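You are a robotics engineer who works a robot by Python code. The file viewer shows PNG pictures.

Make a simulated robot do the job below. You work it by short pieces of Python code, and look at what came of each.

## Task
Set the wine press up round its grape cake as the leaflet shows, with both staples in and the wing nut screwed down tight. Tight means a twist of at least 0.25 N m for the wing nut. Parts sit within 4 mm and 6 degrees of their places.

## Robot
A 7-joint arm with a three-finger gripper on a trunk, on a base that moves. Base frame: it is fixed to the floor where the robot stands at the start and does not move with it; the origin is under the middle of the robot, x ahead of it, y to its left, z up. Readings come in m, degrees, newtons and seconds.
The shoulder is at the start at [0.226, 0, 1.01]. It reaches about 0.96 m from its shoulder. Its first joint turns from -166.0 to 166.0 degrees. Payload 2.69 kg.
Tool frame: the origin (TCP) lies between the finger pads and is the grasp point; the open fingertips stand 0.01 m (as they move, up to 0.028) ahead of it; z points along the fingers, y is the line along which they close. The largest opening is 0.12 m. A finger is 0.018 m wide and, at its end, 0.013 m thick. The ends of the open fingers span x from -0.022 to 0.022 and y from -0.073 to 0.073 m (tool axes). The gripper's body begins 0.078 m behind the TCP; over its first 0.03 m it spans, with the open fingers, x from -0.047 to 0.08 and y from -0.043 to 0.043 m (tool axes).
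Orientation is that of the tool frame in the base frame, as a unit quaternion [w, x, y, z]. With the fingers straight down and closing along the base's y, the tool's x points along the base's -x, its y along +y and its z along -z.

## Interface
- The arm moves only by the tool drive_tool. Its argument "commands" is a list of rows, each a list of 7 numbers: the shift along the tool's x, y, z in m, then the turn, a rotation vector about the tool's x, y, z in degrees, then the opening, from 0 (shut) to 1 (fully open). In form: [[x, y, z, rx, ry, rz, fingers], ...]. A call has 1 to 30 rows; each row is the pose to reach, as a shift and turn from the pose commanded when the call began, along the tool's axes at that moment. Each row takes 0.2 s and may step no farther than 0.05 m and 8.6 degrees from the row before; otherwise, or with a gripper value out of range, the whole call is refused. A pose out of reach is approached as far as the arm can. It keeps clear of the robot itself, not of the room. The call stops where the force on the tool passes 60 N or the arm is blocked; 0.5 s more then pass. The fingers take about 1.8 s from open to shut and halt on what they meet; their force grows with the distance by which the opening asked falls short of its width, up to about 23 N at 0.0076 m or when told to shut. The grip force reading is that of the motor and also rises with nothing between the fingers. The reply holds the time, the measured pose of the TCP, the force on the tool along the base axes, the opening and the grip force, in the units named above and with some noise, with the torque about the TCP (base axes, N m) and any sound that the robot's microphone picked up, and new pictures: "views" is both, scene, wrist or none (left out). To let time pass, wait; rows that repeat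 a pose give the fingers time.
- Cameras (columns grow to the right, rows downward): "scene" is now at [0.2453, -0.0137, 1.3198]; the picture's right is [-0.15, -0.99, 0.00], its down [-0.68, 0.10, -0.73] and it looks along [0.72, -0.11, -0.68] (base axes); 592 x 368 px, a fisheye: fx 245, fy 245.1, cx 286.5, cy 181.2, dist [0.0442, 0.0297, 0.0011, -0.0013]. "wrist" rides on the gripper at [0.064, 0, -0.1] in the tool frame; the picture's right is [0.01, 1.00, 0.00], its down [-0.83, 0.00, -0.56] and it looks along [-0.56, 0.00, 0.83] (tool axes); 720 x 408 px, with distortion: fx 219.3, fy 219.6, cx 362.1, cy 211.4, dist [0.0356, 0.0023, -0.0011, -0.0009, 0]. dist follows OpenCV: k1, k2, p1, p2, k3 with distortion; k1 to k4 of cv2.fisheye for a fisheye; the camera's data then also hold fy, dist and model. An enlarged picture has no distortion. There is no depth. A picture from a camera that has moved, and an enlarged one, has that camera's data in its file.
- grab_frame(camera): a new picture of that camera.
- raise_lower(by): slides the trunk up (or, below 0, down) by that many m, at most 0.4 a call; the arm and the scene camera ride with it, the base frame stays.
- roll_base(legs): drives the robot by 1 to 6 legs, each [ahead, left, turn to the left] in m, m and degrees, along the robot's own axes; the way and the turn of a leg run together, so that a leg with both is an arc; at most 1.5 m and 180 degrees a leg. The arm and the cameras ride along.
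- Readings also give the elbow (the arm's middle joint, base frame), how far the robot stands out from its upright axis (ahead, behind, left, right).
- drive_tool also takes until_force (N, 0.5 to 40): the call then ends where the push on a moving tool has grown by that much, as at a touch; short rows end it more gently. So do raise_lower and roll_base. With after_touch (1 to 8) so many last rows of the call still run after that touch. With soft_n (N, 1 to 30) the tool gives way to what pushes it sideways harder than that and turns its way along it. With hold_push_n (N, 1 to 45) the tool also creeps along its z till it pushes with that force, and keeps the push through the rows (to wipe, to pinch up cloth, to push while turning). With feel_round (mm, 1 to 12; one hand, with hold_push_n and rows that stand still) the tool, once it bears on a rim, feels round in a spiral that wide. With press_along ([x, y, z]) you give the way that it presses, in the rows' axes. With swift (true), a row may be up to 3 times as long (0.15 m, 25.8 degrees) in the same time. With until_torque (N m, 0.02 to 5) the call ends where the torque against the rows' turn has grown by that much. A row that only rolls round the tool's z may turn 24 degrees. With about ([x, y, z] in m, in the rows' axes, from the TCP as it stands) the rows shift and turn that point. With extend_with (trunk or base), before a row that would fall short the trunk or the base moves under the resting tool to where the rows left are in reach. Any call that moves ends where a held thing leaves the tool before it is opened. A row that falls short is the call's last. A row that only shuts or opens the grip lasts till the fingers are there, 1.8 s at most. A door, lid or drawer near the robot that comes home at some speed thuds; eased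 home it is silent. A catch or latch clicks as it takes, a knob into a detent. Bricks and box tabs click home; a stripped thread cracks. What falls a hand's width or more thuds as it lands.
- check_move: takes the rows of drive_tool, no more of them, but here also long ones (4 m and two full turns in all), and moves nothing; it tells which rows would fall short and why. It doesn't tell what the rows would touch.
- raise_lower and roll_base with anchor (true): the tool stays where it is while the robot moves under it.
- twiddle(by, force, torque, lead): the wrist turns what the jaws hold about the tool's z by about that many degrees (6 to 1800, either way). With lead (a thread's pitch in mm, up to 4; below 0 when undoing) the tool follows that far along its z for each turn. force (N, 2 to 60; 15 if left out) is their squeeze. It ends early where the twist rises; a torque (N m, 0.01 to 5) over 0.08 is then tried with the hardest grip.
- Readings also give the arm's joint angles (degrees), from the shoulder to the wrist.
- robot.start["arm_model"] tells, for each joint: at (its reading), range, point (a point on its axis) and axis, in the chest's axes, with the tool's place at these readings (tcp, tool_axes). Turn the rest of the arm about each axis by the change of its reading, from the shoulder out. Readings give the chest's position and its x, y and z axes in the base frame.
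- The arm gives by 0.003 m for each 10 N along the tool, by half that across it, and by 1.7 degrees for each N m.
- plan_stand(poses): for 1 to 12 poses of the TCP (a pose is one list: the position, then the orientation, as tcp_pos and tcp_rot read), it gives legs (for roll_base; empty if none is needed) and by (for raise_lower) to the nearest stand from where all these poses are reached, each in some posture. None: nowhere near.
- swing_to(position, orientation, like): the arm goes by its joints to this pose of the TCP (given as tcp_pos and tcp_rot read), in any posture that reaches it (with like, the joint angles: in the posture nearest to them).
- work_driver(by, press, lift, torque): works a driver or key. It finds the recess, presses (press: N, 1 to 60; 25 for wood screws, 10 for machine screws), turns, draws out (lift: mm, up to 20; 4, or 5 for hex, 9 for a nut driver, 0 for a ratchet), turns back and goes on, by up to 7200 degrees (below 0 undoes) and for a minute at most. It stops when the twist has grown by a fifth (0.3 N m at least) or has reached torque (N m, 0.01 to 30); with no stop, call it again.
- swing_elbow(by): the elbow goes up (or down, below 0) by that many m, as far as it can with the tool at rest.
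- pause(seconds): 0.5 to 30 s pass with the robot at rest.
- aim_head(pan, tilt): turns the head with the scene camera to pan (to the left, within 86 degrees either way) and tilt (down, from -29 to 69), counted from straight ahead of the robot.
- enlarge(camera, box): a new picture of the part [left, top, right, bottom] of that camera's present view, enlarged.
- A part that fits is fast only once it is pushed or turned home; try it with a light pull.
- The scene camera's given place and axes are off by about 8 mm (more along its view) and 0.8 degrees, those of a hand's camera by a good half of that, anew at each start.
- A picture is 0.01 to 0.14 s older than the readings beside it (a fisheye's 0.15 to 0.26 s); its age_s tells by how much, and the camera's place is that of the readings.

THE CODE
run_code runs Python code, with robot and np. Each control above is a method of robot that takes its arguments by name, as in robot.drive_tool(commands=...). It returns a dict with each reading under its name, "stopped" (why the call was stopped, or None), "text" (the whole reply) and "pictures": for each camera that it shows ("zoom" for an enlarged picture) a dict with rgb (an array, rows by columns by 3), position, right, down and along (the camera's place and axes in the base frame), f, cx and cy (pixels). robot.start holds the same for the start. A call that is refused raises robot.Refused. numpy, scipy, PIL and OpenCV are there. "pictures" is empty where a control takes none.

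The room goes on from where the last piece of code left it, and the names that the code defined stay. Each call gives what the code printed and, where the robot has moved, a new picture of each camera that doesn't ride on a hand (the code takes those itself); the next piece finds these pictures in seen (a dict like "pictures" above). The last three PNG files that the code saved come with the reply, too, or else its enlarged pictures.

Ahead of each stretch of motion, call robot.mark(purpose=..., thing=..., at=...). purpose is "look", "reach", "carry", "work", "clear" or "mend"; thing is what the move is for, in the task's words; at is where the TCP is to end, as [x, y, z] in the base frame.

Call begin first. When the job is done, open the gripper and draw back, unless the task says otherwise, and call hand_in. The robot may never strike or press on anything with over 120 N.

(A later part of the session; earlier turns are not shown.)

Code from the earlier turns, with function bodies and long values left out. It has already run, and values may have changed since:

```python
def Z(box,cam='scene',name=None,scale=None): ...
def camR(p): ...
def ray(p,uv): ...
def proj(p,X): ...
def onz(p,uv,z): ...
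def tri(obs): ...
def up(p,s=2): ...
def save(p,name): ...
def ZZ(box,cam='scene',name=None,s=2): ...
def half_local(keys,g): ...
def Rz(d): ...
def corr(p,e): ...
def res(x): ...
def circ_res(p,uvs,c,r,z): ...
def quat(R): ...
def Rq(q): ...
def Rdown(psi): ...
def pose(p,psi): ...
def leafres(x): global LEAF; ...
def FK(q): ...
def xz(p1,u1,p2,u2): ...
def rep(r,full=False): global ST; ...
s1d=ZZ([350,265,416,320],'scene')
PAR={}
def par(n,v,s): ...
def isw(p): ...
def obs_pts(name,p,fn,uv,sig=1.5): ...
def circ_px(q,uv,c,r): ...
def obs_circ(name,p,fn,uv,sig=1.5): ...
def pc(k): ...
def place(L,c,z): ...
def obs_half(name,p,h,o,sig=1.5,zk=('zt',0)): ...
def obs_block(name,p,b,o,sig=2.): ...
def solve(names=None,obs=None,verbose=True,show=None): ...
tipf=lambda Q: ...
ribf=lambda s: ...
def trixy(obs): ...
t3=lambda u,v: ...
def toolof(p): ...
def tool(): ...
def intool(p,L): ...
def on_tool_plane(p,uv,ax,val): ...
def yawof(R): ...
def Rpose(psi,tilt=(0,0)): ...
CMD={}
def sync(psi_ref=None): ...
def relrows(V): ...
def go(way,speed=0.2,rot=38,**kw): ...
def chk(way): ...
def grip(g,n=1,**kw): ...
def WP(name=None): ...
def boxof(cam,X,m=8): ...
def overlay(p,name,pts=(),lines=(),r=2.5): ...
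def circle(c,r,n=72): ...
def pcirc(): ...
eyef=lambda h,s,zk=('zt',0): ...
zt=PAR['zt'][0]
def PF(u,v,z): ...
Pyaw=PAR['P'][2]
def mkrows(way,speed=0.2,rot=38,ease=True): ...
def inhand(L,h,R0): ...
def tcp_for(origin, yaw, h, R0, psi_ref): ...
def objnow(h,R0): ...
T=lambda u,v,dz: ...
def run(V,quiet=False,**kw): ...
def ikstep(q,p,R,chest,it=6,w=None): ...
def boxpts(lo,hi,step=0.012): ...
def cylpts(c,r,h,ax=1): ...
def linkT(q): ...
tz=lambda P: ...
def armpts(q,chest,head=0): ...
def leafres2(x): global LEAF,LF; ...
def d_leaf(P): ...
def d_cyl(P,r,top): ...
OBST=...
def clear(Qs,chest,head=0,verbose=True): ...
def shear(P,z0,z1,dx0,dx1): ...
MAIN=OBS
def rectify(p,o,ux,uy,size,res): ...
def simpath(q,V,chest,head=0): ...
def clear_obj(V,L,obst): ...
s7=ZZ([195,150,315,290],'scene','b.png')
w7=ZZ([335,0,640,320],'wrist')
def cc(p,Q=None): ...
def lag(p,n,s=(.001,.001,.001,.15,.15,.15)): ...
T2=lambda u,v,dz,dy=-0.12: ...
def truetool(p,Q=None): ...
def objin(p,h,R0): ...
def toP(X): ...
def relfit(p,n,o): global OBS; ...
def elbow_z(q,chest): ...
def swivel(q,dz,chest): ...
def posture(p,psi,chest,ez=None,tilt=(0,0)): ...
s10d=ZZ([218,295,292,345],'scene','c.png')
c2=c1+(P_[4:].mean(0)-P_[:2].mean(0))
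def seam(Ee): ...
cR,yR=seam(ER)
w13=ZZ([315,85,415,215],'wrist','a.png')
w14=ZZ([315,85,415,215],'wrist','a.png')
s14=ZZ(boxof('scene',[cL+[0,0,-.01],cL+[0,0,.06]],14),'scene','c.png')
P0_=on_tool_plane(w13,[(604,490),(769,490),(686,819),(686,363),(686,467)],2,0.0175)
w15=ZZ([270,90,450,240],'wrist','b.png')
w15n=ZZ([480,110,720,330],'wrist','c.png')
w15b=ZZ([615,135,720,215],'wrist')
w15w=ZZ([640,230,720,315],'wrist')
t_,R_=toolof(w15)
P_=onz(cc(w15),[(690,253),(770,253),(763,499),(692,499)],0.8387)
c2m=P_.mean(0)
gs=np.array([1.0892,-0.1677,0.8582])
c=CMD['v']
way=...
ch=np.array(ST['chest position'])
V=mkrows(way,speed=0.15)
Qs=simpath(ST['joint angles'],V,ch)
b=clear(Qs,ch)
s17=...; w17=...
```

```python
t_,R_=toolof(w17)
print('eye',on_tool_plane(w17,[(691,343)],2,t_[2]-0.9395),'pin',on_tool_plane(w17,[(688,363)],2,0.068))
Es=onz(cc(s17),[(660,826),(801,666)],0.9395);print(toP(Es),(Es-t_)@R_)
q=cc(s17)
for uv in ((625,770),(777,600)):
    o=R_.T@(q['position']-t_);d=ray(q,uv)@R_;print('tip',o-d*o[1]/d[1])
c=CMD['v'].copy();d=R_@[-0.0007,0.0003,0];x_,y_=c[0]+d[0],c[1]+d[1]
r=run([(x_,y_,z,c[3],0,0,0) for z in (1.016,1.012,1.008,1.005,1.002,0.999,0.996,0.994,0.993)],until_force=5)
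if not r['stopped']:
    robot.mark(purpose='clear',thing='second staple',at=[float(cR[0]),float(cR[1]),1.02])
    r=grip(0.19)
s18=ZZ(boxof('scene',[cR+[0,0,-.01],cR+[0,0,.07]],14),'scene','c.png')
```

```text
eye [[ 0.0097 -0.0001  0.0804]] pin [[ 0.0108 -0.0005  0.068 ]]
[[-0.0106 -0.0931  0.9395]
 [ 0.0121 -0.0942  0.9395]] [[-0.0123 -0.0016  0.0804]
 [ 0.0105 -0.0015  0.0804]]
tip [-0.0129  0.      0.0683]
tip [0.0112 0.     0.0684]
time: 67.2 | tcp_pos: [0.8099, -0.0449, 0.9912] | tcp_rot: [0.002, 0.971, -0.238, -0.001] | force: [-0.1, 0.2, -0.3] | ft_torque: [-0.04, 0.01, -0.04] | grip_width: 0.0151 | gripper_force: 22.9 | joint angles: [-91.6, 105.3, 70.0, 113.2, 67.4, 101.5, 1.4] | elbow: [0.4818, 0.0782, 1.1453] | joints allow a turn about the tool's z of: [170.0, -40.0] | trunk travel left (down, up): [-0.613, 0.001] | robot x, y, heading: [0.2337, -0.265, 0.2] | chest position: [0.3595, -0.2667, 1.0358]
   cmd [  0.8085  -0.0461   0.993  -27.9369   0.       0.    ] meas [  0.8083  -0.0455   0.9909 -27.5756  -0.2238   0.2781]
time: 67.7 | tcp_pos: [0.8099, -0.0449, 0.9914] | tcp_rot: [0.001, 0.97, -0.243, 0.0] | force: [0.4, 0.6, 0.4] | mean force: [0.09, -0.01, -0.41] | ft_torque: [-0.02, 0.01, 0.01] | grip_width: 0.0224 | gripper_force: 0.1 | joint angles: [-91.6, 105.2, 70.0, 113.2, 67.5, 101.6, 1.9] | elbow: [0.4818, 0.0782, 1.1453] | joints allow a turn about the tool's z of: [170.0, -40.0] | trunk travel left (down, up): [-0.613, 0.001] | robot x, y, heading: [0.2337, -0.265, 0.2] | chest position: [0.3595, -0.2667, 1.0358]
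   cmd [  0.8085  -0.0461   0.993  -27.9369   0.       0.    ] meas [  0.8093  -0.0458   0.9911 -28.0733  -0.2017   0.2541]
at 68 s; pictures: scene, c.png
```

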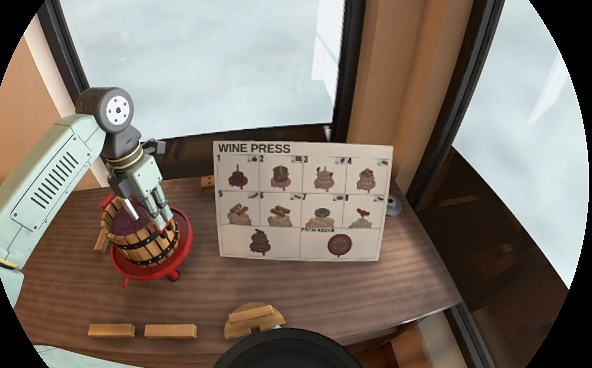

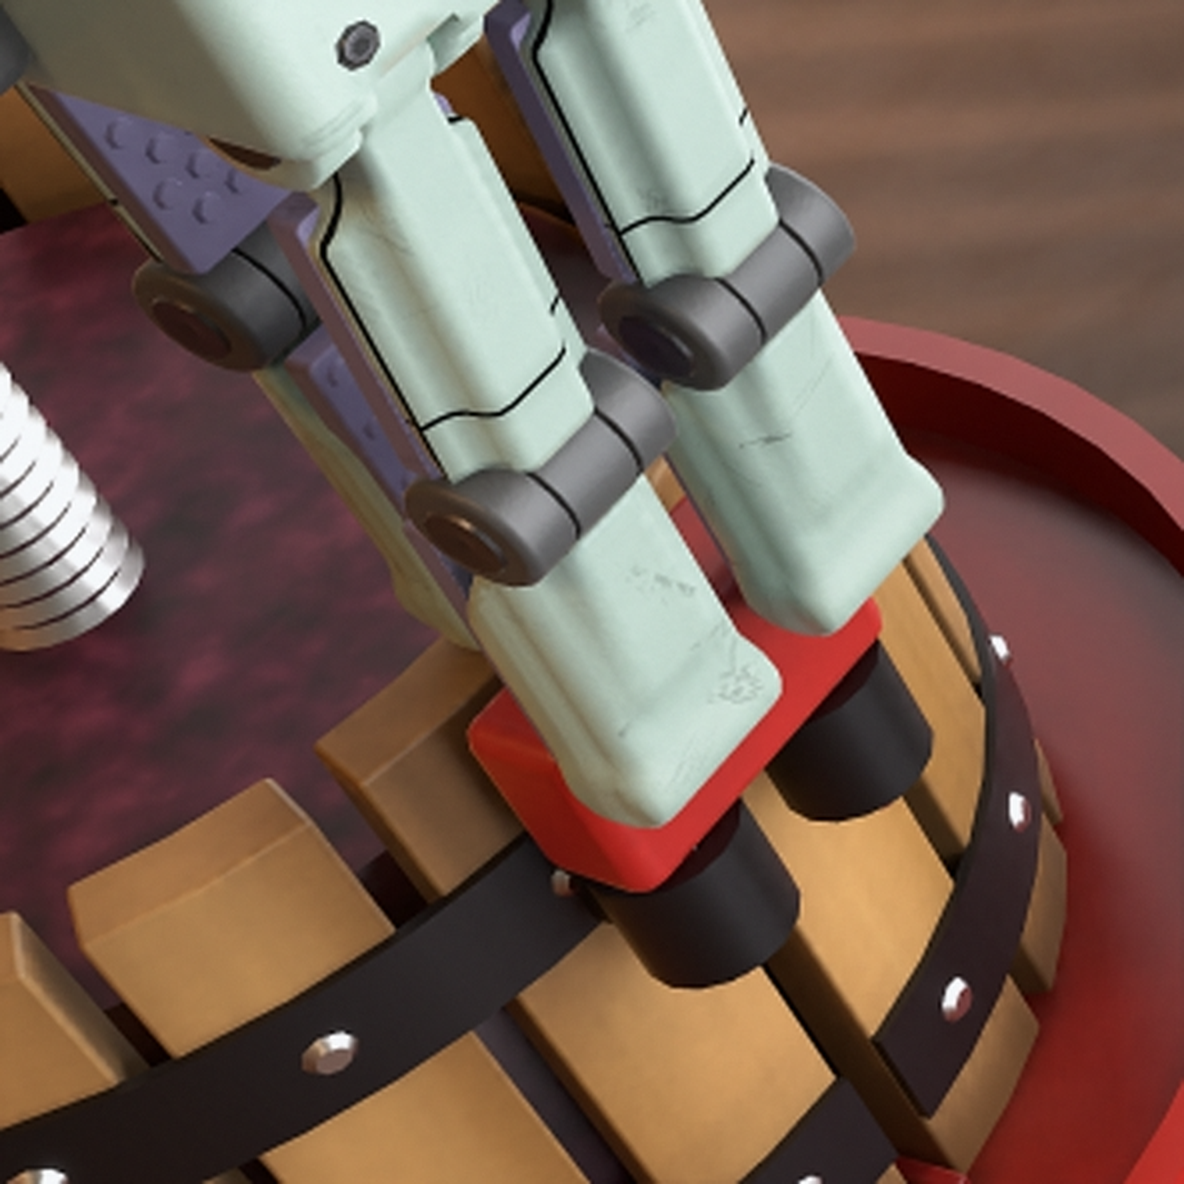

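```python
save(s1d,'a.png');save(w15b,'b.png');save(w15w,'c.png')
```

```text
at 68 s; pictures: a.png, b.png, c.png
```

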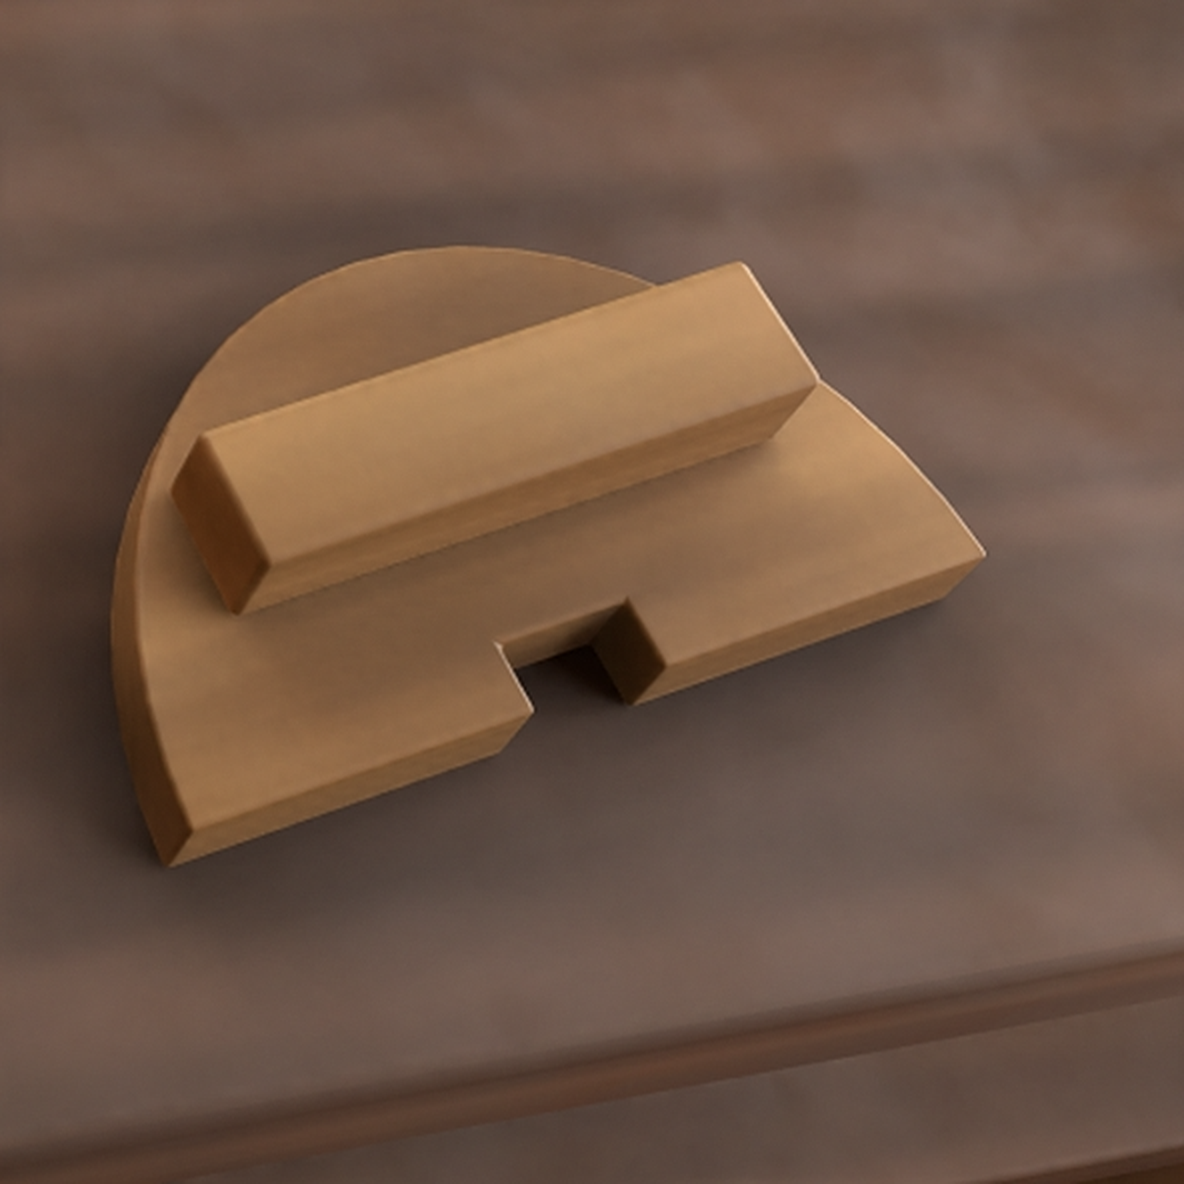

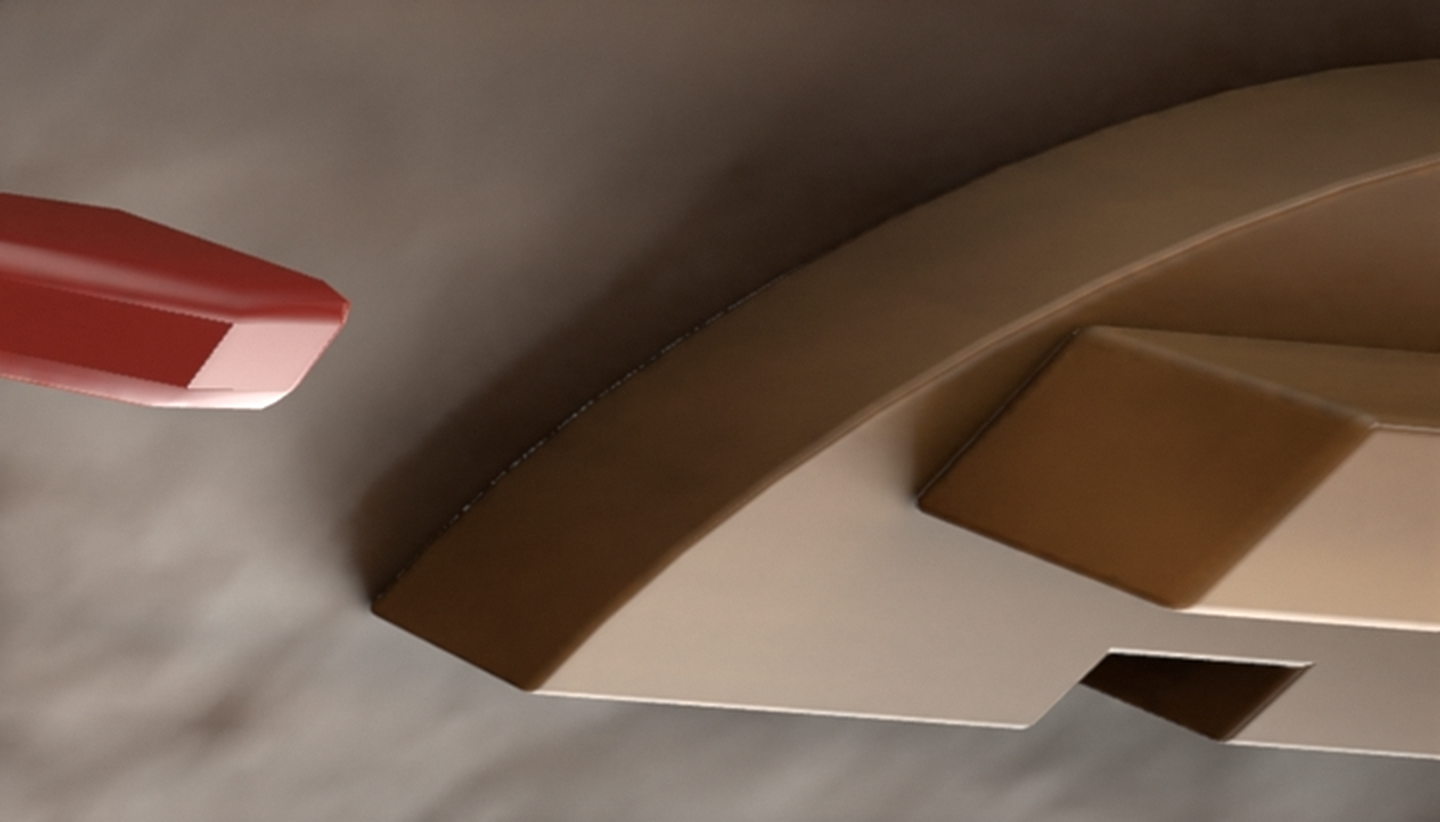

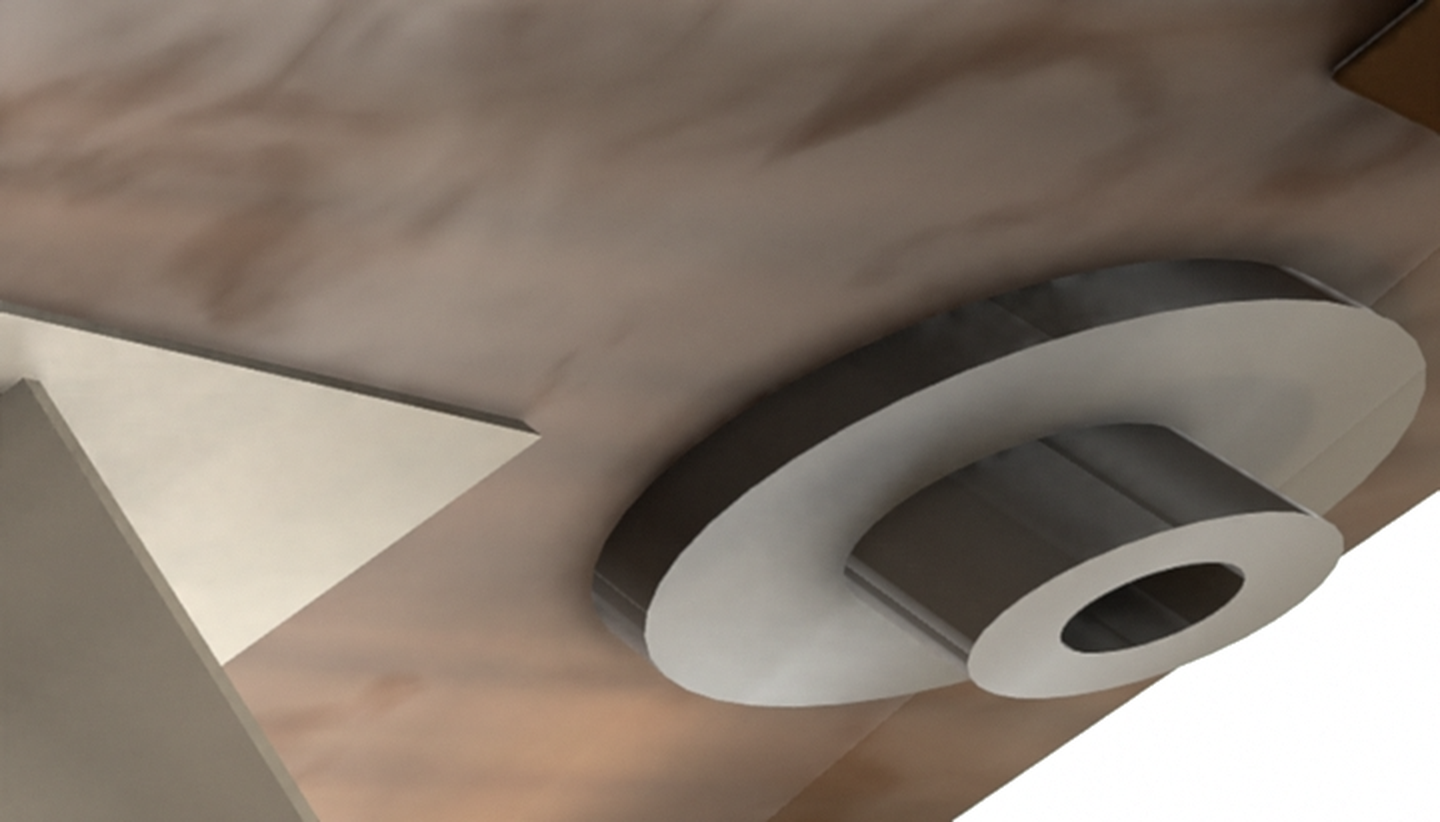

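```python
par('bg',[0.068,0.014,0.011,0.011,0.025,0.045,0.045,0.02],.01) # R,T,nw,nd,b0,b1,bl,bh
G0=0.001
def board_local(keys,g):
    R,T,nw,nd,b0,b1,bl,bh=g;o=[]
    for n,s,t in keys:
        o.append({'c':[G0,s*R,T*t],'no':[G0,s*nw,T*t],'ni':[nd,s*nw,T*t],'bn':[b0,s*bl,T+bh*t],'bf':[b1,s*bl,T+bh*t]}[n])
    return np.array(o)
def obs_board(name,p,b,o,sig=2,zk=('zt',0),arc=None):
    keys=list(o);obs_pts(name,p,lambda Q:place(board_local(keys,Q['bg']),Q[b],Q[zk[0]][zk[1]]),list(o.values()),sig)
    if arc: obs_circ(name+'a',p,lambda Q:(np.array([Q[b][0],Q[b][1],Q[zk[0]][zk[1]]+Q['bg'][1]]),Q['bg'][0]),arc,sig)
OBS=[];par('D1',[.62,-.22,5],[.05,.05,15]);par('D2',[1.045,-.545,0],[.05,.05,15])
obs_board('s10d',s10d,'D1',{('c',1,1):(118,906),('c',1,0):(145,940),('c',-1,1):(1079,600),('no',1,1):(530,778),('no',1,0):(548,807),('ni',1,1):(521,698),('ni',-1,1):(679,649),('no',-1,1):(691,724),('no',-1,0):(702,756),('bf',1,1):(213,475),('bf',-1,1):(865,276),('bn',1,1):(224,620),('bn',-1,1):(898,418),('bn',1,0):(256,665),('bn',-1,0):(903,460)},arc=[(140,700),(190,570),(350,365),(500,270),(650,240),(780,256),(930,340),(1020,455)])
obs_board('s1d',s1d,'D1',{('c',1,1):(192,829),('c',1,0):(167,867),('c',-1,1):(986,553),('c',-1,0):(945,596),('no',1,1):(534,711),('no',1,0):(499,752),('ni',1,1):(497,644),('ni',-1,1):(628,598),('no',-1,1):(667,664),('no',-1,0):(631,705),('bf',1,1):(203,434),('bf',-1,1):(743,260),('bn',1,1):(271,563),('bn',-1,1):(820,381),('bn',1,0):(238,615),('bf',1,0):(170,491),('bn',-1,0):(770,441)},arc=[(170,430),(250,318),(370,258),(470,246),(600,265),(880,428)])
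obs_board('w15b',w15b,'D2',{('c',1,0):(370,608),('c',1,1):(530,692),('no',1,1):(1028,728),('ni',1,1):(1110,651),('ni',-1,1):(1314,663),('no',-1,1):(1222,742),('bn',1,0):(914,504),('bn',1,1):(1182,611),('bf',1,0):(1085,325),('bf',1,1):(1380,424)},6)
par('Wa',[.916,-.667],.05);par('wg',[.0453,.008,.021,.026,.01],[.0005,.01,.005,.01,.005])
wc=lambda r,z:(lambda Q:(np.array([*Q['Wa'],Q['zt'][0]+(Q['wg'][z] if z else 0)]),Q['wg'][r]))
obs_circ('wb',w15w,wc(0,None),[(600,555),(680,455),(850,350),(1050,277),(1200,258)],4)
obs_circ('wt',w15w,wc(0,1),[(645,630),(720,515),(880,410),(1080,328),(1270,299),(1400,325),(1425,380),(1390,450),(690,692),(800,708),(900,696)],4)
obs_circ('wh',w15w,wc(2,3),[(967,665),(1020,598),(1150,535),(1280,512),(1344,545),(1290,610),(1150,675),(1040,698)],4)
obs_circ('whb',w15w,wc(2,1),[(860,540),(940,480),(1050,436),(1140,423)],4)
obs_circ('wi',w15w,wc(4,3),[(1060,637),(1110,592),(1210,562),(1246,579),(1190,626),(1095,653)],4)
solve(['bg','D1','D2','Wa','wg']);OBS=MAIN
print(onz(cc(w15w),[(1333,74),(1424,0),(527,423)],zt))
```

```text
bg [0.0679 0.0185 0.0114 0.0106 0.0249 0.044  0.0473 0.0218] +- [0.0001 0.0002 0.0001 0.0001 0.0001 0.0001 0.0001 0.0003]
D1 [ 0.6068 -0.218   6.5327] +- [0.0001 0.0001 0.0646]
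D2 [ 1.0414 -0.5429 -1.2043] +- [0.0003 0.0004 0.3063]
Wa [ 0.9119 -0.6673] +- [0.0003 0.0006]
wg [0.0458 0.0082 0.0209 0.0241 0.0103] +- [0.0002 0.0003 0.0002 0.0003 0.0003]
{'s10d': 1.9, 's10da': 2.0, 's1d': 1.9, 's1da': 1.2, 'w15b': 3.7, 'wb': 1.4, 'wt': 1.7, 'wh': 0.9, 'whb': 1.0, 'wi': 1.0}
[[ 0.9905 -0.6504  0.7778]
 [ 1.003  -0.6505  0.7778]
 [ 0.9191 -0.5928  0.7778]]
at 68 s; pictures: none, as the robot has not moved
```

```python
zb=zt+0.0403-0.018+0.0305;print(zb)
items={'board2':(place([.0345,0,0],PAR['D2'],zb)[0],-91),'D':(np.array([1.05,-0.664,zt+.0226-.017+.0305]),0),'washer':(np.array([.912,-.667,zt+.0105+.029]),-60),'nut':(np.array([1.08,-.35,zt+.012+.03]),-90)}
for n,(p,psi) in items.items():
  for yb in (-0.22,-0.3,-0.44):
    c_=np.array([0.359,yb,1.036])
    for ez_ in (1.1,1.16,1.24):
        q=posture(p,psi,c_,ez_);b=clear(q,c_,verbose=False);print(n,yb,q.round(),elbow_z(q,c_).round(3),b['leaf'][:2],b['rwall'][:2],b['bwall'][:2],round(np.linalg.norm(FK(q)[0]+c_-p),4))
```

```text
0.8306360164091564
board2 -0.22 [  9. 103. 118.  42.  60.  82.  45.] [ 0.804 -0.307  1.1  ] (0.015, 'fore') (0.146, 'cam') (0.071, 'wrist') 0.0
board2 -0.22 [ 16. 110. 147.  42.  32.  74.  52.] [ 0.787 -0.336  1.134] (0.036, 'fore') (0.146, 'cam') (0.072, 'wrist') 0.0
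board2 -0.22 [ 16. 110. 147.  42.  32.  74.  52.] [ 0.787 -0.336  1.134] (0.036, 'fore') (0.146, 'cam') (0.072, 'wrist') 0.0
board2 -0.3 [ -6. 102. 106.  58.  71.  83.  42.] [ 0.815 -0.295  1.1  ] (0.012, 'fore') (0.146, 'cam') (0.071, 'wrist') 0.0
board2 -0.3 [  1. 114. 134.  58.  44.  71.  50.] [ 0.797 -0.333  1.16 ] (0.047, 'fore') (0.146, 'cam') (0.072, 'wrist') 0.0
board2 -0.3 [  6. 117. 146.  58.  32.  68.  54.] [ 0.788 -0.354  1.176] (0.054, 'fore') (0.146, 'cam') (0.072, 'wrist') 0.0
board2 -0.44 [-25. 101. 101.  71.  76.  83.  47.] [ 0.794 -0.319  1.1  ] (0.01, 'fore') (0.146, 'cam') (0.071, 'wrist') 0.0
board2 -0.44 [-21. 113. 120.  71.  57.  72.  52.] [ 0.786 -0.348  1.16 ] (0.043, 'fore') (0.146, 'cam') (0.072, 'wrist') 0.0
board2 -0.44 [ -9. 124. 146.  71.  32.  62.  63.] [ 0.774 -0.407  1.211] (0.068, 'fore') (0.146, 'cam') (0.075, 'wrist') 0.0
D -0.22 [ 21. 104. 128.  40.  51.  78. -53.] [ 0.78  -0.374  1.1  ] (0.002, 'fore') (0.083, 'wrist') (0.097, 'cam') 0.0414
D -0.22 [ 26. 108. 147.  40.  33.  74. -48.] [ 0.767 -0.391  1.119] (0.01, 'fore') (0.082, 'wrist') (0.097, 'cam') 0.0414
D -0.22 [ 26. 108. 147.  40.  33.  74. -48.] [ 0.767 -0.391  1.119] (0.01, 'fore') (0.082, 'wrist') (0.097, 'cam') 0.0414
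D -0.3 [ 13. 103. 122.  44.  57.  79. -50.] [ 0.798 -0.41   1.1  ] (0.009, 'fore') (0.058, 'wrist') (0.065, 'cam') 0.0
D -0.3 [ 20. 110. 146.  44.  33.  73. -44.] [ 0.781 -0.436  1.129] (0.027, 'fore') (0.058, 'wrist') (0.065, 'cam') 0.0
D -0.3 [ 20. 110. 146.  44.  33.  73. -44.] [ 0.781 -0.436  1.129] (0.027, 'fore') (0.058, 'wrist') (0.065, 'cam') 0.0
D -0.44 [-13. 102. 105.  69.  74.  80. -54.] [ 0.812 -0.396  1.1  ] (0.003, 'l4') (0.059, 'wrist') (0.065, 'cam') 0.0
D -0.44 [ -7. 113. 126.  69.  53.  69. -48.] [ 0.799 -0.429  1.16 ] (0.04, 'fore') (0.058, 'wrist') (0.065, 'cam') 0.0
D -0.44 [  2. 121. 146.  69.  33.  61. -39.] [ 0.781 -0.472  1.197] (0.057, 'fore') (0.058, 'wrist') (0.065, 'cam') 0.0
washer -0.22 [ 12. 102. 105.  68.  73.  81. -17.] [ 0.799 -0.327  1.1  ] (-0.004, 'fore') (0.024, 'cam') (0.228, 'cam') 0.0
washer -0.22 [ 18. 113. 126.  68.  52.  69. -11.] [ 0.773 -0.351  1.16 ] (0.004, 'fore') (0.024, 'cam') (0.228, 'cam') 0.0
washer -0.22 [ 27. 121. 147.  68.  32.  62.  -2.] [ 0.739 -0.383  1.196] (0.012, 'fore') (0.024, 'cam') (0.228, 'cam') 0.0
washer -0.3 [ -2. 101. 100.  84.  78.  81. -20.] [ 0.814 -0.322  1.1  ] (-0.003, 'fore') (0.024, 'cam') (0.228, 'cam') 0.0
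washer -0.3 [  2. 112. 114.  84.  63.  70. -16.] [ 0.796 -0.341  1.16 ] (0.002, 'fore') (0.024, 'cam') (0.228, 'cam') 0.0
washer -0.3 [ 10. 124. 134.  84.  44.  59.  -7.] [ 0.763 -0.38   1.215] (0.016, 'fore') (0.024, 'cam') (0.228, 'cam') 0.0
washer -0.44 [-24. 101.  96. 102.  81.  82. -17.] [ 0.797 -0.327  1.1  ] (-0.003, 'fore') (0.024, 'cam') (0.228, 'cam') 0.0
washer -0.44 [-22. 112. 106. 102.  71.  71. -14.] [ 0.786 -0.345  1.16 ] (0.003, 'fore') (0.024, 'cam') (0.228, 'cam') 0.0
washer -0.44 [-16. 123. 119. 102.  58.  59.  -8.] [ 0.765 -0.382  1.22 ] (0.016, 'fore') (0.024, 'cam') (0.228, 'cam') 0.0
nut -0.22 [-21. 102. 104.  69.  74.  81.  45.] [ 0.802 -0.123  1.1  ] (-0.0, 'fore') (0.34, 'cam') (0.067, 'wrist') 0.0
nut -0.22 [-16. 113. 125.  69.  53.  70.  51.] [ 0.793 -0.156  1.16 ] (0.026, 'fore') (0.34, 'cam') (0.068, 'wrist') 0.0
nut -0.22 [ -7. 121. 146.  69.  33.  62.  60.] [ 0.782 -0.203  1.198] (0.041, 'fore') (0.34, 'cam') (0.07, 'wrist') 0.0
nut -0.3 [-30. 101. 103.  72.  75.  81.  51.] [ 0.782 -0.15   1.1  ] (-0.001, 'fore') (0.34, 'cam') (0.068, 'wrist') 0.0
nut -0.3 [-25. 113. 122.  72.  56.  70.  56.] [ 0.778 -0.181  1.16 ] (0.024, 'fore') (0.34, 'cam') (0.069, 'wrist') 0.0
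nut -0.3 [-15. 123. 146.  72.  33.  60.  67.] [ 0.771 -0.238  1.208] (0.044, 'fore') (0.34, 'cam') (0.073, 'wrist') 0.0
nut -0.44 [-43. 102. 103.  71.  75.  81.  64.] [ 0.743 -0.226  1.1  ] (-0.003, 'fore') (0.34, 'cam') (0.072, 'wrist') 0.0
nut -0.44 [-37. 113. 123.  71.  55.  70.  70.] [ 0.746 -0.258  1.16 ] (0.024, 'fore') (0.34, 'cam') (0.074, 'wrist') 0.0
nut -0.44 [-27. 122. 146.  71.  33.  61.  80.] [ 0.753 -0.312  1.204] (0.045, 'fore') (0.325, 'upper') (0.077, 'body') 0.0
at 68 s; pictures: none, as the robot has not moved
```

```python
t_,R_=truetool(w7);q=cc(s7)
def otp(uv,ax,val):
    o=R_.T@(q['position']-t_);d=np.atleast_2d(ray(q,uv))@R_;return o+d*((val-o[ax])/d[:,ax])[:,None]
print('box',otp([(533,240),(594,138),(556,372),(612,272)],0,-0.047))
print('body',otp([(78,215),(345,265),(392,472),(150,415)],1,-0.043))
def board_grasp(D,off=0.03): return np.r_[place([0.0345,off,0],D,zt+0.0403-0.013+0.0305)[0],D[2]+90]
gD1=board_grasp(PAR['D1']);print(gD1)
dyb=-0.175
c=CMD['v'].copy();sv=dict(CMD)
ch=np.array(ST['chest position']);q0=simpath(ST['joint angles'],[np.r_[c[:2],1.02,c[3:]]],ch)[-1]
ch2=ch+[0,dyb,0];CMD['v']=np.r_[c[0],c[1]+dyb,1.02,c[3:]]
way=[(0.70,-0.19,0.98,50,0,0,.35),(gD1[0]+.004,gD1[1],gD1[2]+.05,gD1[3],0,0,.35),(*gD1,0,0,.35)]
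V=mkrows(way);Qs=simpath(q0,V,ch2);print(Qs[::2].round(),Qs[-1].round(),elbow_z(Qs[-1],ch2));clear(Qs,ch2);CMD.update(sv)
r=chk([(c[0],c[1],1.02,c[3],0,0,.3)]+[(w[0],w[1]-dyb,*w[2:]) for w in way])
```

```text
box [[-0.047  -0.0159 -0.1259]
 [-0.047   0.0126 -0.1261]
 [-0.047  -0.0158 -0.0925]
 [-0.047   0.0125 -0.092 ]]
body [[ 0.0213 -0.043  -0.139 ]
 [-0.0278 -0.043  -0.1399]
 [-0.0261 -0.043  -0.0882]
 [ 0.0227 -0.043  -0.0891]]
[ 0.6376 -0.1842  0.8356 96.5327]
[[ -94.  109.   68.  111.   64.  102.    0.]
 [ -98.  110.   68.  114.   62.  100.  -13.]
 [-103.  110.   68.  117.   62.   99.  -27.]
 [-107.  110.   68.  120.   61.   98.  -40.]
 [-111.  110.   68.  123.   61.   96.  -53.]
 [-116.  110.   69.  126.   61.   94.  -67.]
 [-120.  110.   70.  129.   62.   92.  -80.]
 [-123.  110.   72.  132.   64.   89.  -94.]
 [-127.  109.   79.  137.   69.   83. -107.]
 [-126.  106.   87.  139.   77.   79. -109.]] [-126.  106.   89.  140.   79.   79. -109.] [ 0.2842 -0.1411  1.1347]
{'leaf': (0.094, 'cam', 0), 'spindle': (0.173, 'cam', 8), 'basket': (0.125, 'cam', 13), 'rwall': (0.375, 'upper', 16), 'bwall': (0.311, 'cam', 0)}
21 would fall short: row 17, 21 (row 17: the arm would meet the robot's body; short by 0.007 m and 3.0 degrees; another posture of the arm reaches the last pose; with extend_with the robot looks for a place from which the rows are in reach)
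at 68 s; pictures: scene
```

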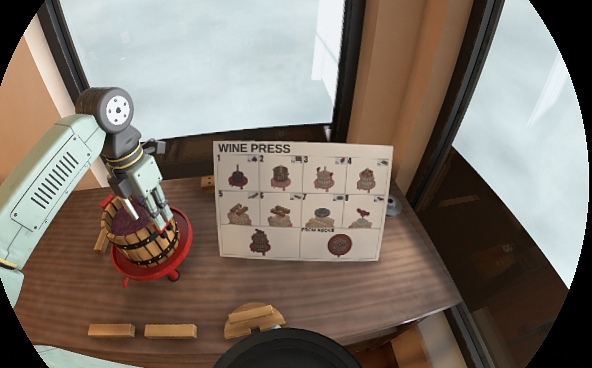

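```python
gB=place([0.03,0,0],PAR['B'],zt+.0226-.016+.0305)[0];gA=place([-0.03,0,0],PAR['A'],gB[2])[0];print(gA,gB)
for dx,dy in ((-0.015,-0.18),(-0.03,-0.18),(-0.045,-0.16),(-0.06,-0.14)):
    for n,g in (('board1',gD1),('B',np.r_[gB,89]),('A',np.r_[gA,92])):
        way=[(0.70,g[1],0.98,50,0,0,.35),(g[0]+.004,g[1],g[2]+.05,g[3],0,0,.35),(*g,0,0,.35)]
        print(dx,dy,n,end=' ');r=chk([(c[0],c[1],1.02,c[3],0,0,.3)]+[(w[0]-dx,w[1]-dy,*w[2:]) for w in way])
```

```text
[0.6233 0.1058 0.8149] [0.6218 0.0069 0.8149]
-0.015 -0.18 board1 21 would fall short: row 18 (row 18: the arm would meet the robot's body; short by 0.007 m and 1.0 degrees; another posture of the arm reaches the last pose; with extend_with the robot looks for a place from which the rows are in reach)
-0.015 -0.18 B 20 would fall short: row 18 (row 18: the arm would meet the robot's body; short by 0.021 m and 0.0 degrees; another posture of the arm reaches the last pose; with extend_with the robot looks for a place from which the rows are in reach)
-0.015 -0.18 A 21 every row is in reach
-0.03 -0.18 board1 21 every row is in reach
-0.03 -0.18 B 20 every row is in reach
-0.03 -0.18 A 21 every row is in reach
-0.045 -0.16 board1 21 every row is in reach
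-0.045 -0.16 B 20 every row is in reach
-0.045 -0.16 A 21 every row is in reach
-0.06 -0.14 board1 21 every row is in reach
-0.06 -0.14 B 20 every row is in reach
-0.06 -0.14 A 21 every row is in reach
at 68 s; pictures: scene
```

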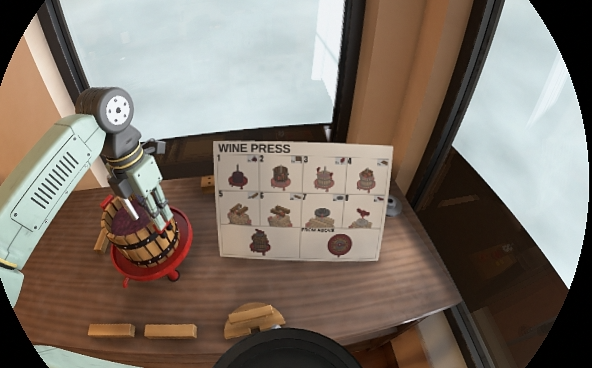

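```python
c=CMD['v'].copy()
r=go([(c[0]-.002,c[1]-.004,1.015,c[3],0,0,.25)],speed=0.1)
robot.mark(purpose='reach',thing='first half board',at=[float(x) for x in gD1[:3]])
m0=sync();r=robot.roll_base(legs=[[-0.038,-0.17,0.0]]);rep(r);m1=sync();CMD['v'][:4]+=(m1-m0)[:4];print(CMD['v'],m1)
s19=ZZ(boxof('scene',np.r_[circle(PF(0,0,.85),.118),[PF(0,0,1.075)]],3),'scene','b.png')
way=[(0.70,-0.19,0.98,50,0,0,.33),(gD1[0]+.003,gD1[1],gD1[2]+.045,gD1[3],0,0,.33)]
r=chk(way+[(*gD1,0,0,.33)])
if not r.get('would fall short'):
    r=go(way,rot=42)
    bk=[(n,s,t) for n in ('c','no','ni','bn','bf') for s in (1,-1) for t in (0,1)]
    w19=ZZ([230,80,470,300],'wrist');overlay(w19,'a.png',[place(board_local(bk,PAR['bg']),PAR['D1'],zt)])
```

```text
time: 68.6 | tcp_pos: [0.8079, -0.0494, 1.0146] | tcp_rot: [0.001, 0.97, -0.243, 0.0] | force: [-0.3, -0.7, -0.1] | ft_torque: [0.0, 0.02, 0.03] | grip_width: 0.0305 | gripper_force: 0.0 | joint angles: [-91.3, 106.9, 67.7, 111.9, 65.1, 103.2, 1.7] | elbow: [0.4865, 0.076, 1.1538] | joints allow a turn about the tool's z of: [170.0, -30.0] | trunk travel left (down, up): [-0.613, 0.001] | robot x, y, heading: [0.2337, -0.265, 0.2] | chest position: [0.3595, -0.2667, 1.0358]
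   cmd [  0.8065  -0.0501   1.015  -27.9369   0.       0.    ] meas [  0.8082  -0.0499   1.0142 -28.16    -0.2268   0.2058]
time: 70.6 | tcp_pos: [0.7707, -0.2203, 1.0149] | tcp_rot: [0.001, 0.97, -0.242, 0.0] | force: [-0.2, 0.5, 0.3] | ft_torque: [0.01, -0.02, 0.02] | grip_width: 0.0305 | gripper_force: 0.1 | joint angles: [-91.3, 107.0, 67.7, 111.9, 65.2, 103.2, 1.7] | elbow: [0.4483, -0.0961, 1.1513] | trunk travel left (down, up): [-0.613, 0.001] | robot x, y, heading: [0.1998, -0.4389, 0.3] | chest position: [0.3234, -0.4373, 1.036]
[  0.7686  -0.2202   1.0152 -27.7415   0.       0.    ] [  0.7703  -0.22     1.0144 -27.9646  -0.1392   0.1738]
20 every row is in reach
time: 74.5 | tcp_pos: [0.6426, -0.1849, 0.8799] | tcp_rot: [0.0, 0.668, 0.744, -0.001] | force: [-0.9, 0.0, -0.3] | ft_torque: [0.01, 0.02, -0.02] | grip_width: 0.0377 | gripper_force: 0.0 | joint angles: [-118.6, 108.0, 82.5, 134.6, 71.9, 82.7, -111.6] | elbow: [0.2895, -0.1232, 1.1509] | joints allow a turn about the tool's z of: [290.0, -20.0] | trunk travel left (down, up): [-0.613, 0.001] | robot x, y, heading: [0.1998, -0.4393, 0.3] | chest position: [0.3237, -0.4382, 1.0357]
   cmd [ 0.6406 -0.1842  0.8806 96.5327  0.      0.    ] meas [ 0.6426 -0.1849  0.88   96.1191 -0.1502 -0.0081]
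at 74 s; pictures: scene, b.png, a.png
```

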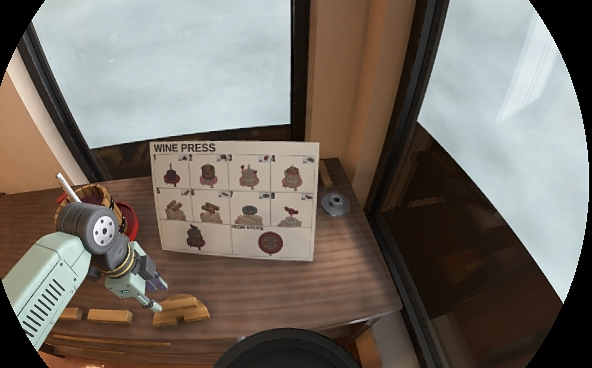

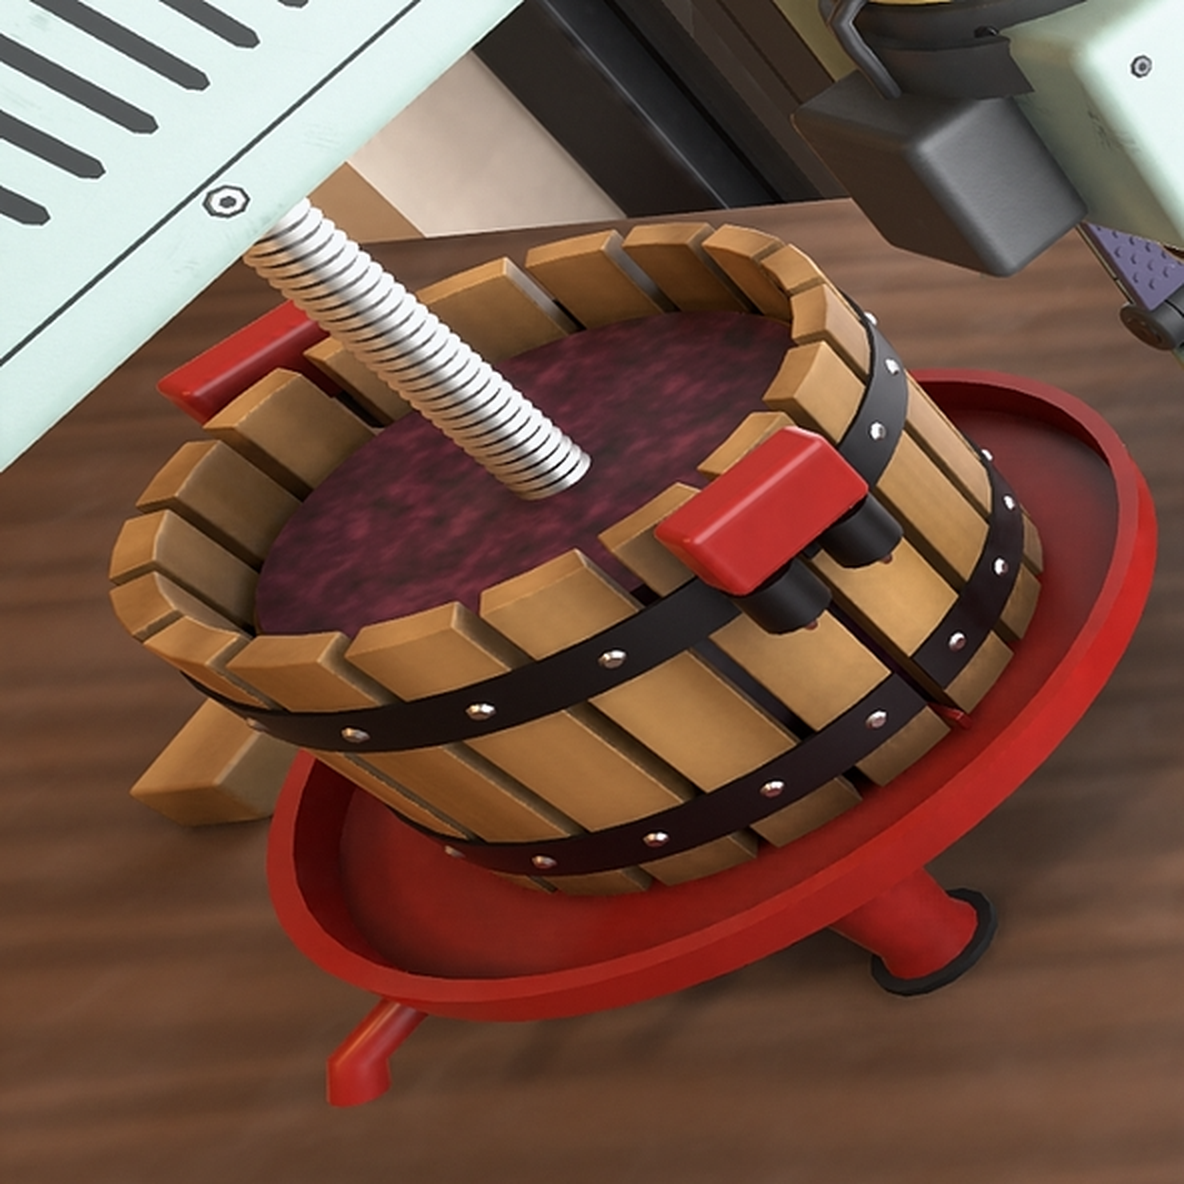

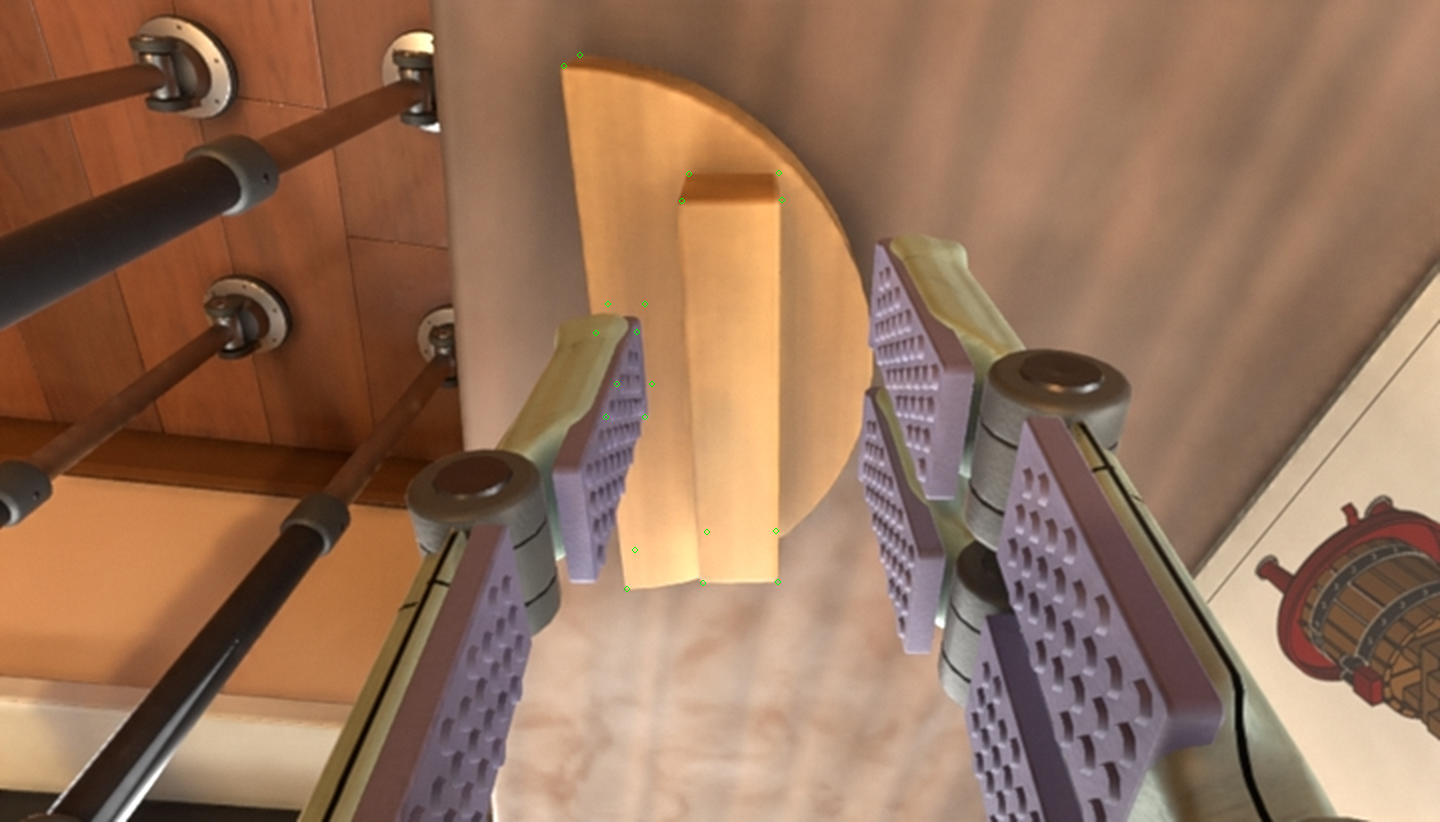

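```python
s19w=ZZ([305,155,365,222],'scene','c.png')
r=go([(gD1[0]-.001,gD1[1],gD1[2],gD1[3],0,0,.3)],speed=0.07)
r=grip(0)
RB=Rdown(90).T
t_,R_=tool();hb=np.r_[R_.T@(np.r_[PAR['D1'][:2],zt]-t_),0,0,0];print(hb);hb[1]=-0.0349
zc=PAR['cake'][1]
TB=lambda u,v,dz,h=hb:(*tcp_for(PF(u,v,zc+dz),Pyaw+180,h,RB,-115),0)
c=CMD['v']
way=[(c[0],c[1]+.003,c[2]+.04,c[3],0,0,0),(0.67,-0.13,0.98,20,0,0,0),(0.73,-0.01,1.05,-80,0,0,0),TB(-0.035,0,0.05),TB(-0.004,0,0.033)]
ch=np.array(ST['chest position']);V=mkrows(way,rot=42);Qs=simpath(ST['joint angles'],V,ch);print(Qs[::3].round(),Qs[-1].round());b=clear(Qs,ch)
def board_cloud():
    g=PAR['bg'];a=np.linspace(-np.pi/2,np.pi/2,25);arc=np.c_[np.maximum(G0,g[0]*np.cos(a)),g[0]*np.sin(a)];ys=np.linspace(g[2],g[0],12);e=np.r_[np.c_[np.full(12,G0),ys],np.c_[np.full(12,G0),-ys],[[g[3],0]]]
    xy=np.r_[arc,e];return np.r_[np.c_[xy,np.zeros(len(xy))],np.c_[xy,np.full(len(xy),g[1])]]
clear_obj(V,inhand(board_cloud(),hb,RB),{'leaf':d_leaf,'spindle':OBST['spindle'],'basket':lambda P:d_cyl(P,.082,.961),'tray':lambda P:d_cyl(P,.15,.85)})
r=chk(way)
```

```text
time: 75.9 | tcp_pos: [0.6377, -0.1861, 0.8351] | tcp_rot: [0.0, 0.669, 0.743, -0.001] | force: [-0.2, -0.5, -0.9] | ft_torque: [0.0, 0.0, 0.0] | grip_width: 0.0377 | gripper_force: 0.1 | joint angles: [-118.0, 105.6, 89.7, 136.5, 78.8, 79.0, -113.0] | elbow: [0.29, -0.1186, 1.1311] | joints allow a turn about the tool's z of: [280.0, -60.0] | trunk travel left (down, up): [-0.613, 0.001] | robot x, y, heading: [0.1997, -0.4393, 0.3] | chest position: [0.3236, -0.4382, 1.0357]
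   cmd [ 0.6366 -0.1842  0.8356 96.5327  0.      0.    ] meas [ 0.6377 -0.187   0.8347 96.0227 -0.1006  0.1451]
time: 76.9 | tcp_pos: [0.6378, -0.1861, 0.8352] | tcp_rot: [0.0, 0.669, 0.743, -0.001] | force: [0.2, 0.1, 0.3] | mean force: [-0.01, 0.07, 0.18] | ft_torque: [0.01, 0.01, 0.03] | grip_width: 0.02 | gripper_force: 23.3 | joint angles: [-117.9, 105.6, 89.7, 136.5, 78.8, 79.0, -113.0] | elbow: [0.29, -0.1186, 1.1311] | joints allow a turn about the tool's z of: [280.0, -60.0] | trunk travel left (down, up): [-0.613, 0.001] | robot x, y, heading: [0.1998, -0.4393, 0.3] | chest position: [0.3236, -0.4382, 1.0357]
   cmd [ 0.6366 -0.1842  0.8356 96.5327  0.      0.    ] meas [ 0.6378 -0.187   0.8348 96.0176 -0.0889  0.1631]
[-0.0275 -0.0339  0.0571  0.      0.      0.    ]
[[-120.  107.   86.  136.   76.   80. -112.]
 [-120.  108.   75.  129.   67.   89.  -90.]
 [-117.  106.   72.  124.   67.   95.  -65.]
 [-114.  103.   70.  120.   68.  100.  -39.]
 [-111.  104.   69.  113.   68.  103.  -11.]
 [-109.  107.   70.  106.   67.  104.   18.]
 [-106.  110.   72.   97.   67.  105.   48.]
 [-102.  111.   74.   88.   68.  105.   79.]
 [ -97.  112.   78.   78.   71.  106.  109.]
 [ -89.  111.   83.   65.   73.  105.  135.]] [-86. 111.  84.  66.  73. 103. 133.]
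{'leaf': (0.172, 'body', 0), 'spindle': (0.032, 'body', 29), 'basket': (0.113, 'cam', 5), 'rwall': (0.389, 'upper', 1), 'bwall': (0.339, 'body', 29)}
{'leaf': (0.1241, 0), 'spindle': (0.0034, 28), 'basket': (0.0073, 28), 'tray': (0.0862, 10)}
30 would fall short: row 25, 26, 27, 28, 29, 30 (row 25: the arm would meet the robot's body; short by 0.003 m and 86.0 degrees; another posture of the arm reaches the last pose; with extend_with the robot looks for a place from which the rows are in reach)
at 77 s; pictures: scene, c.png
```

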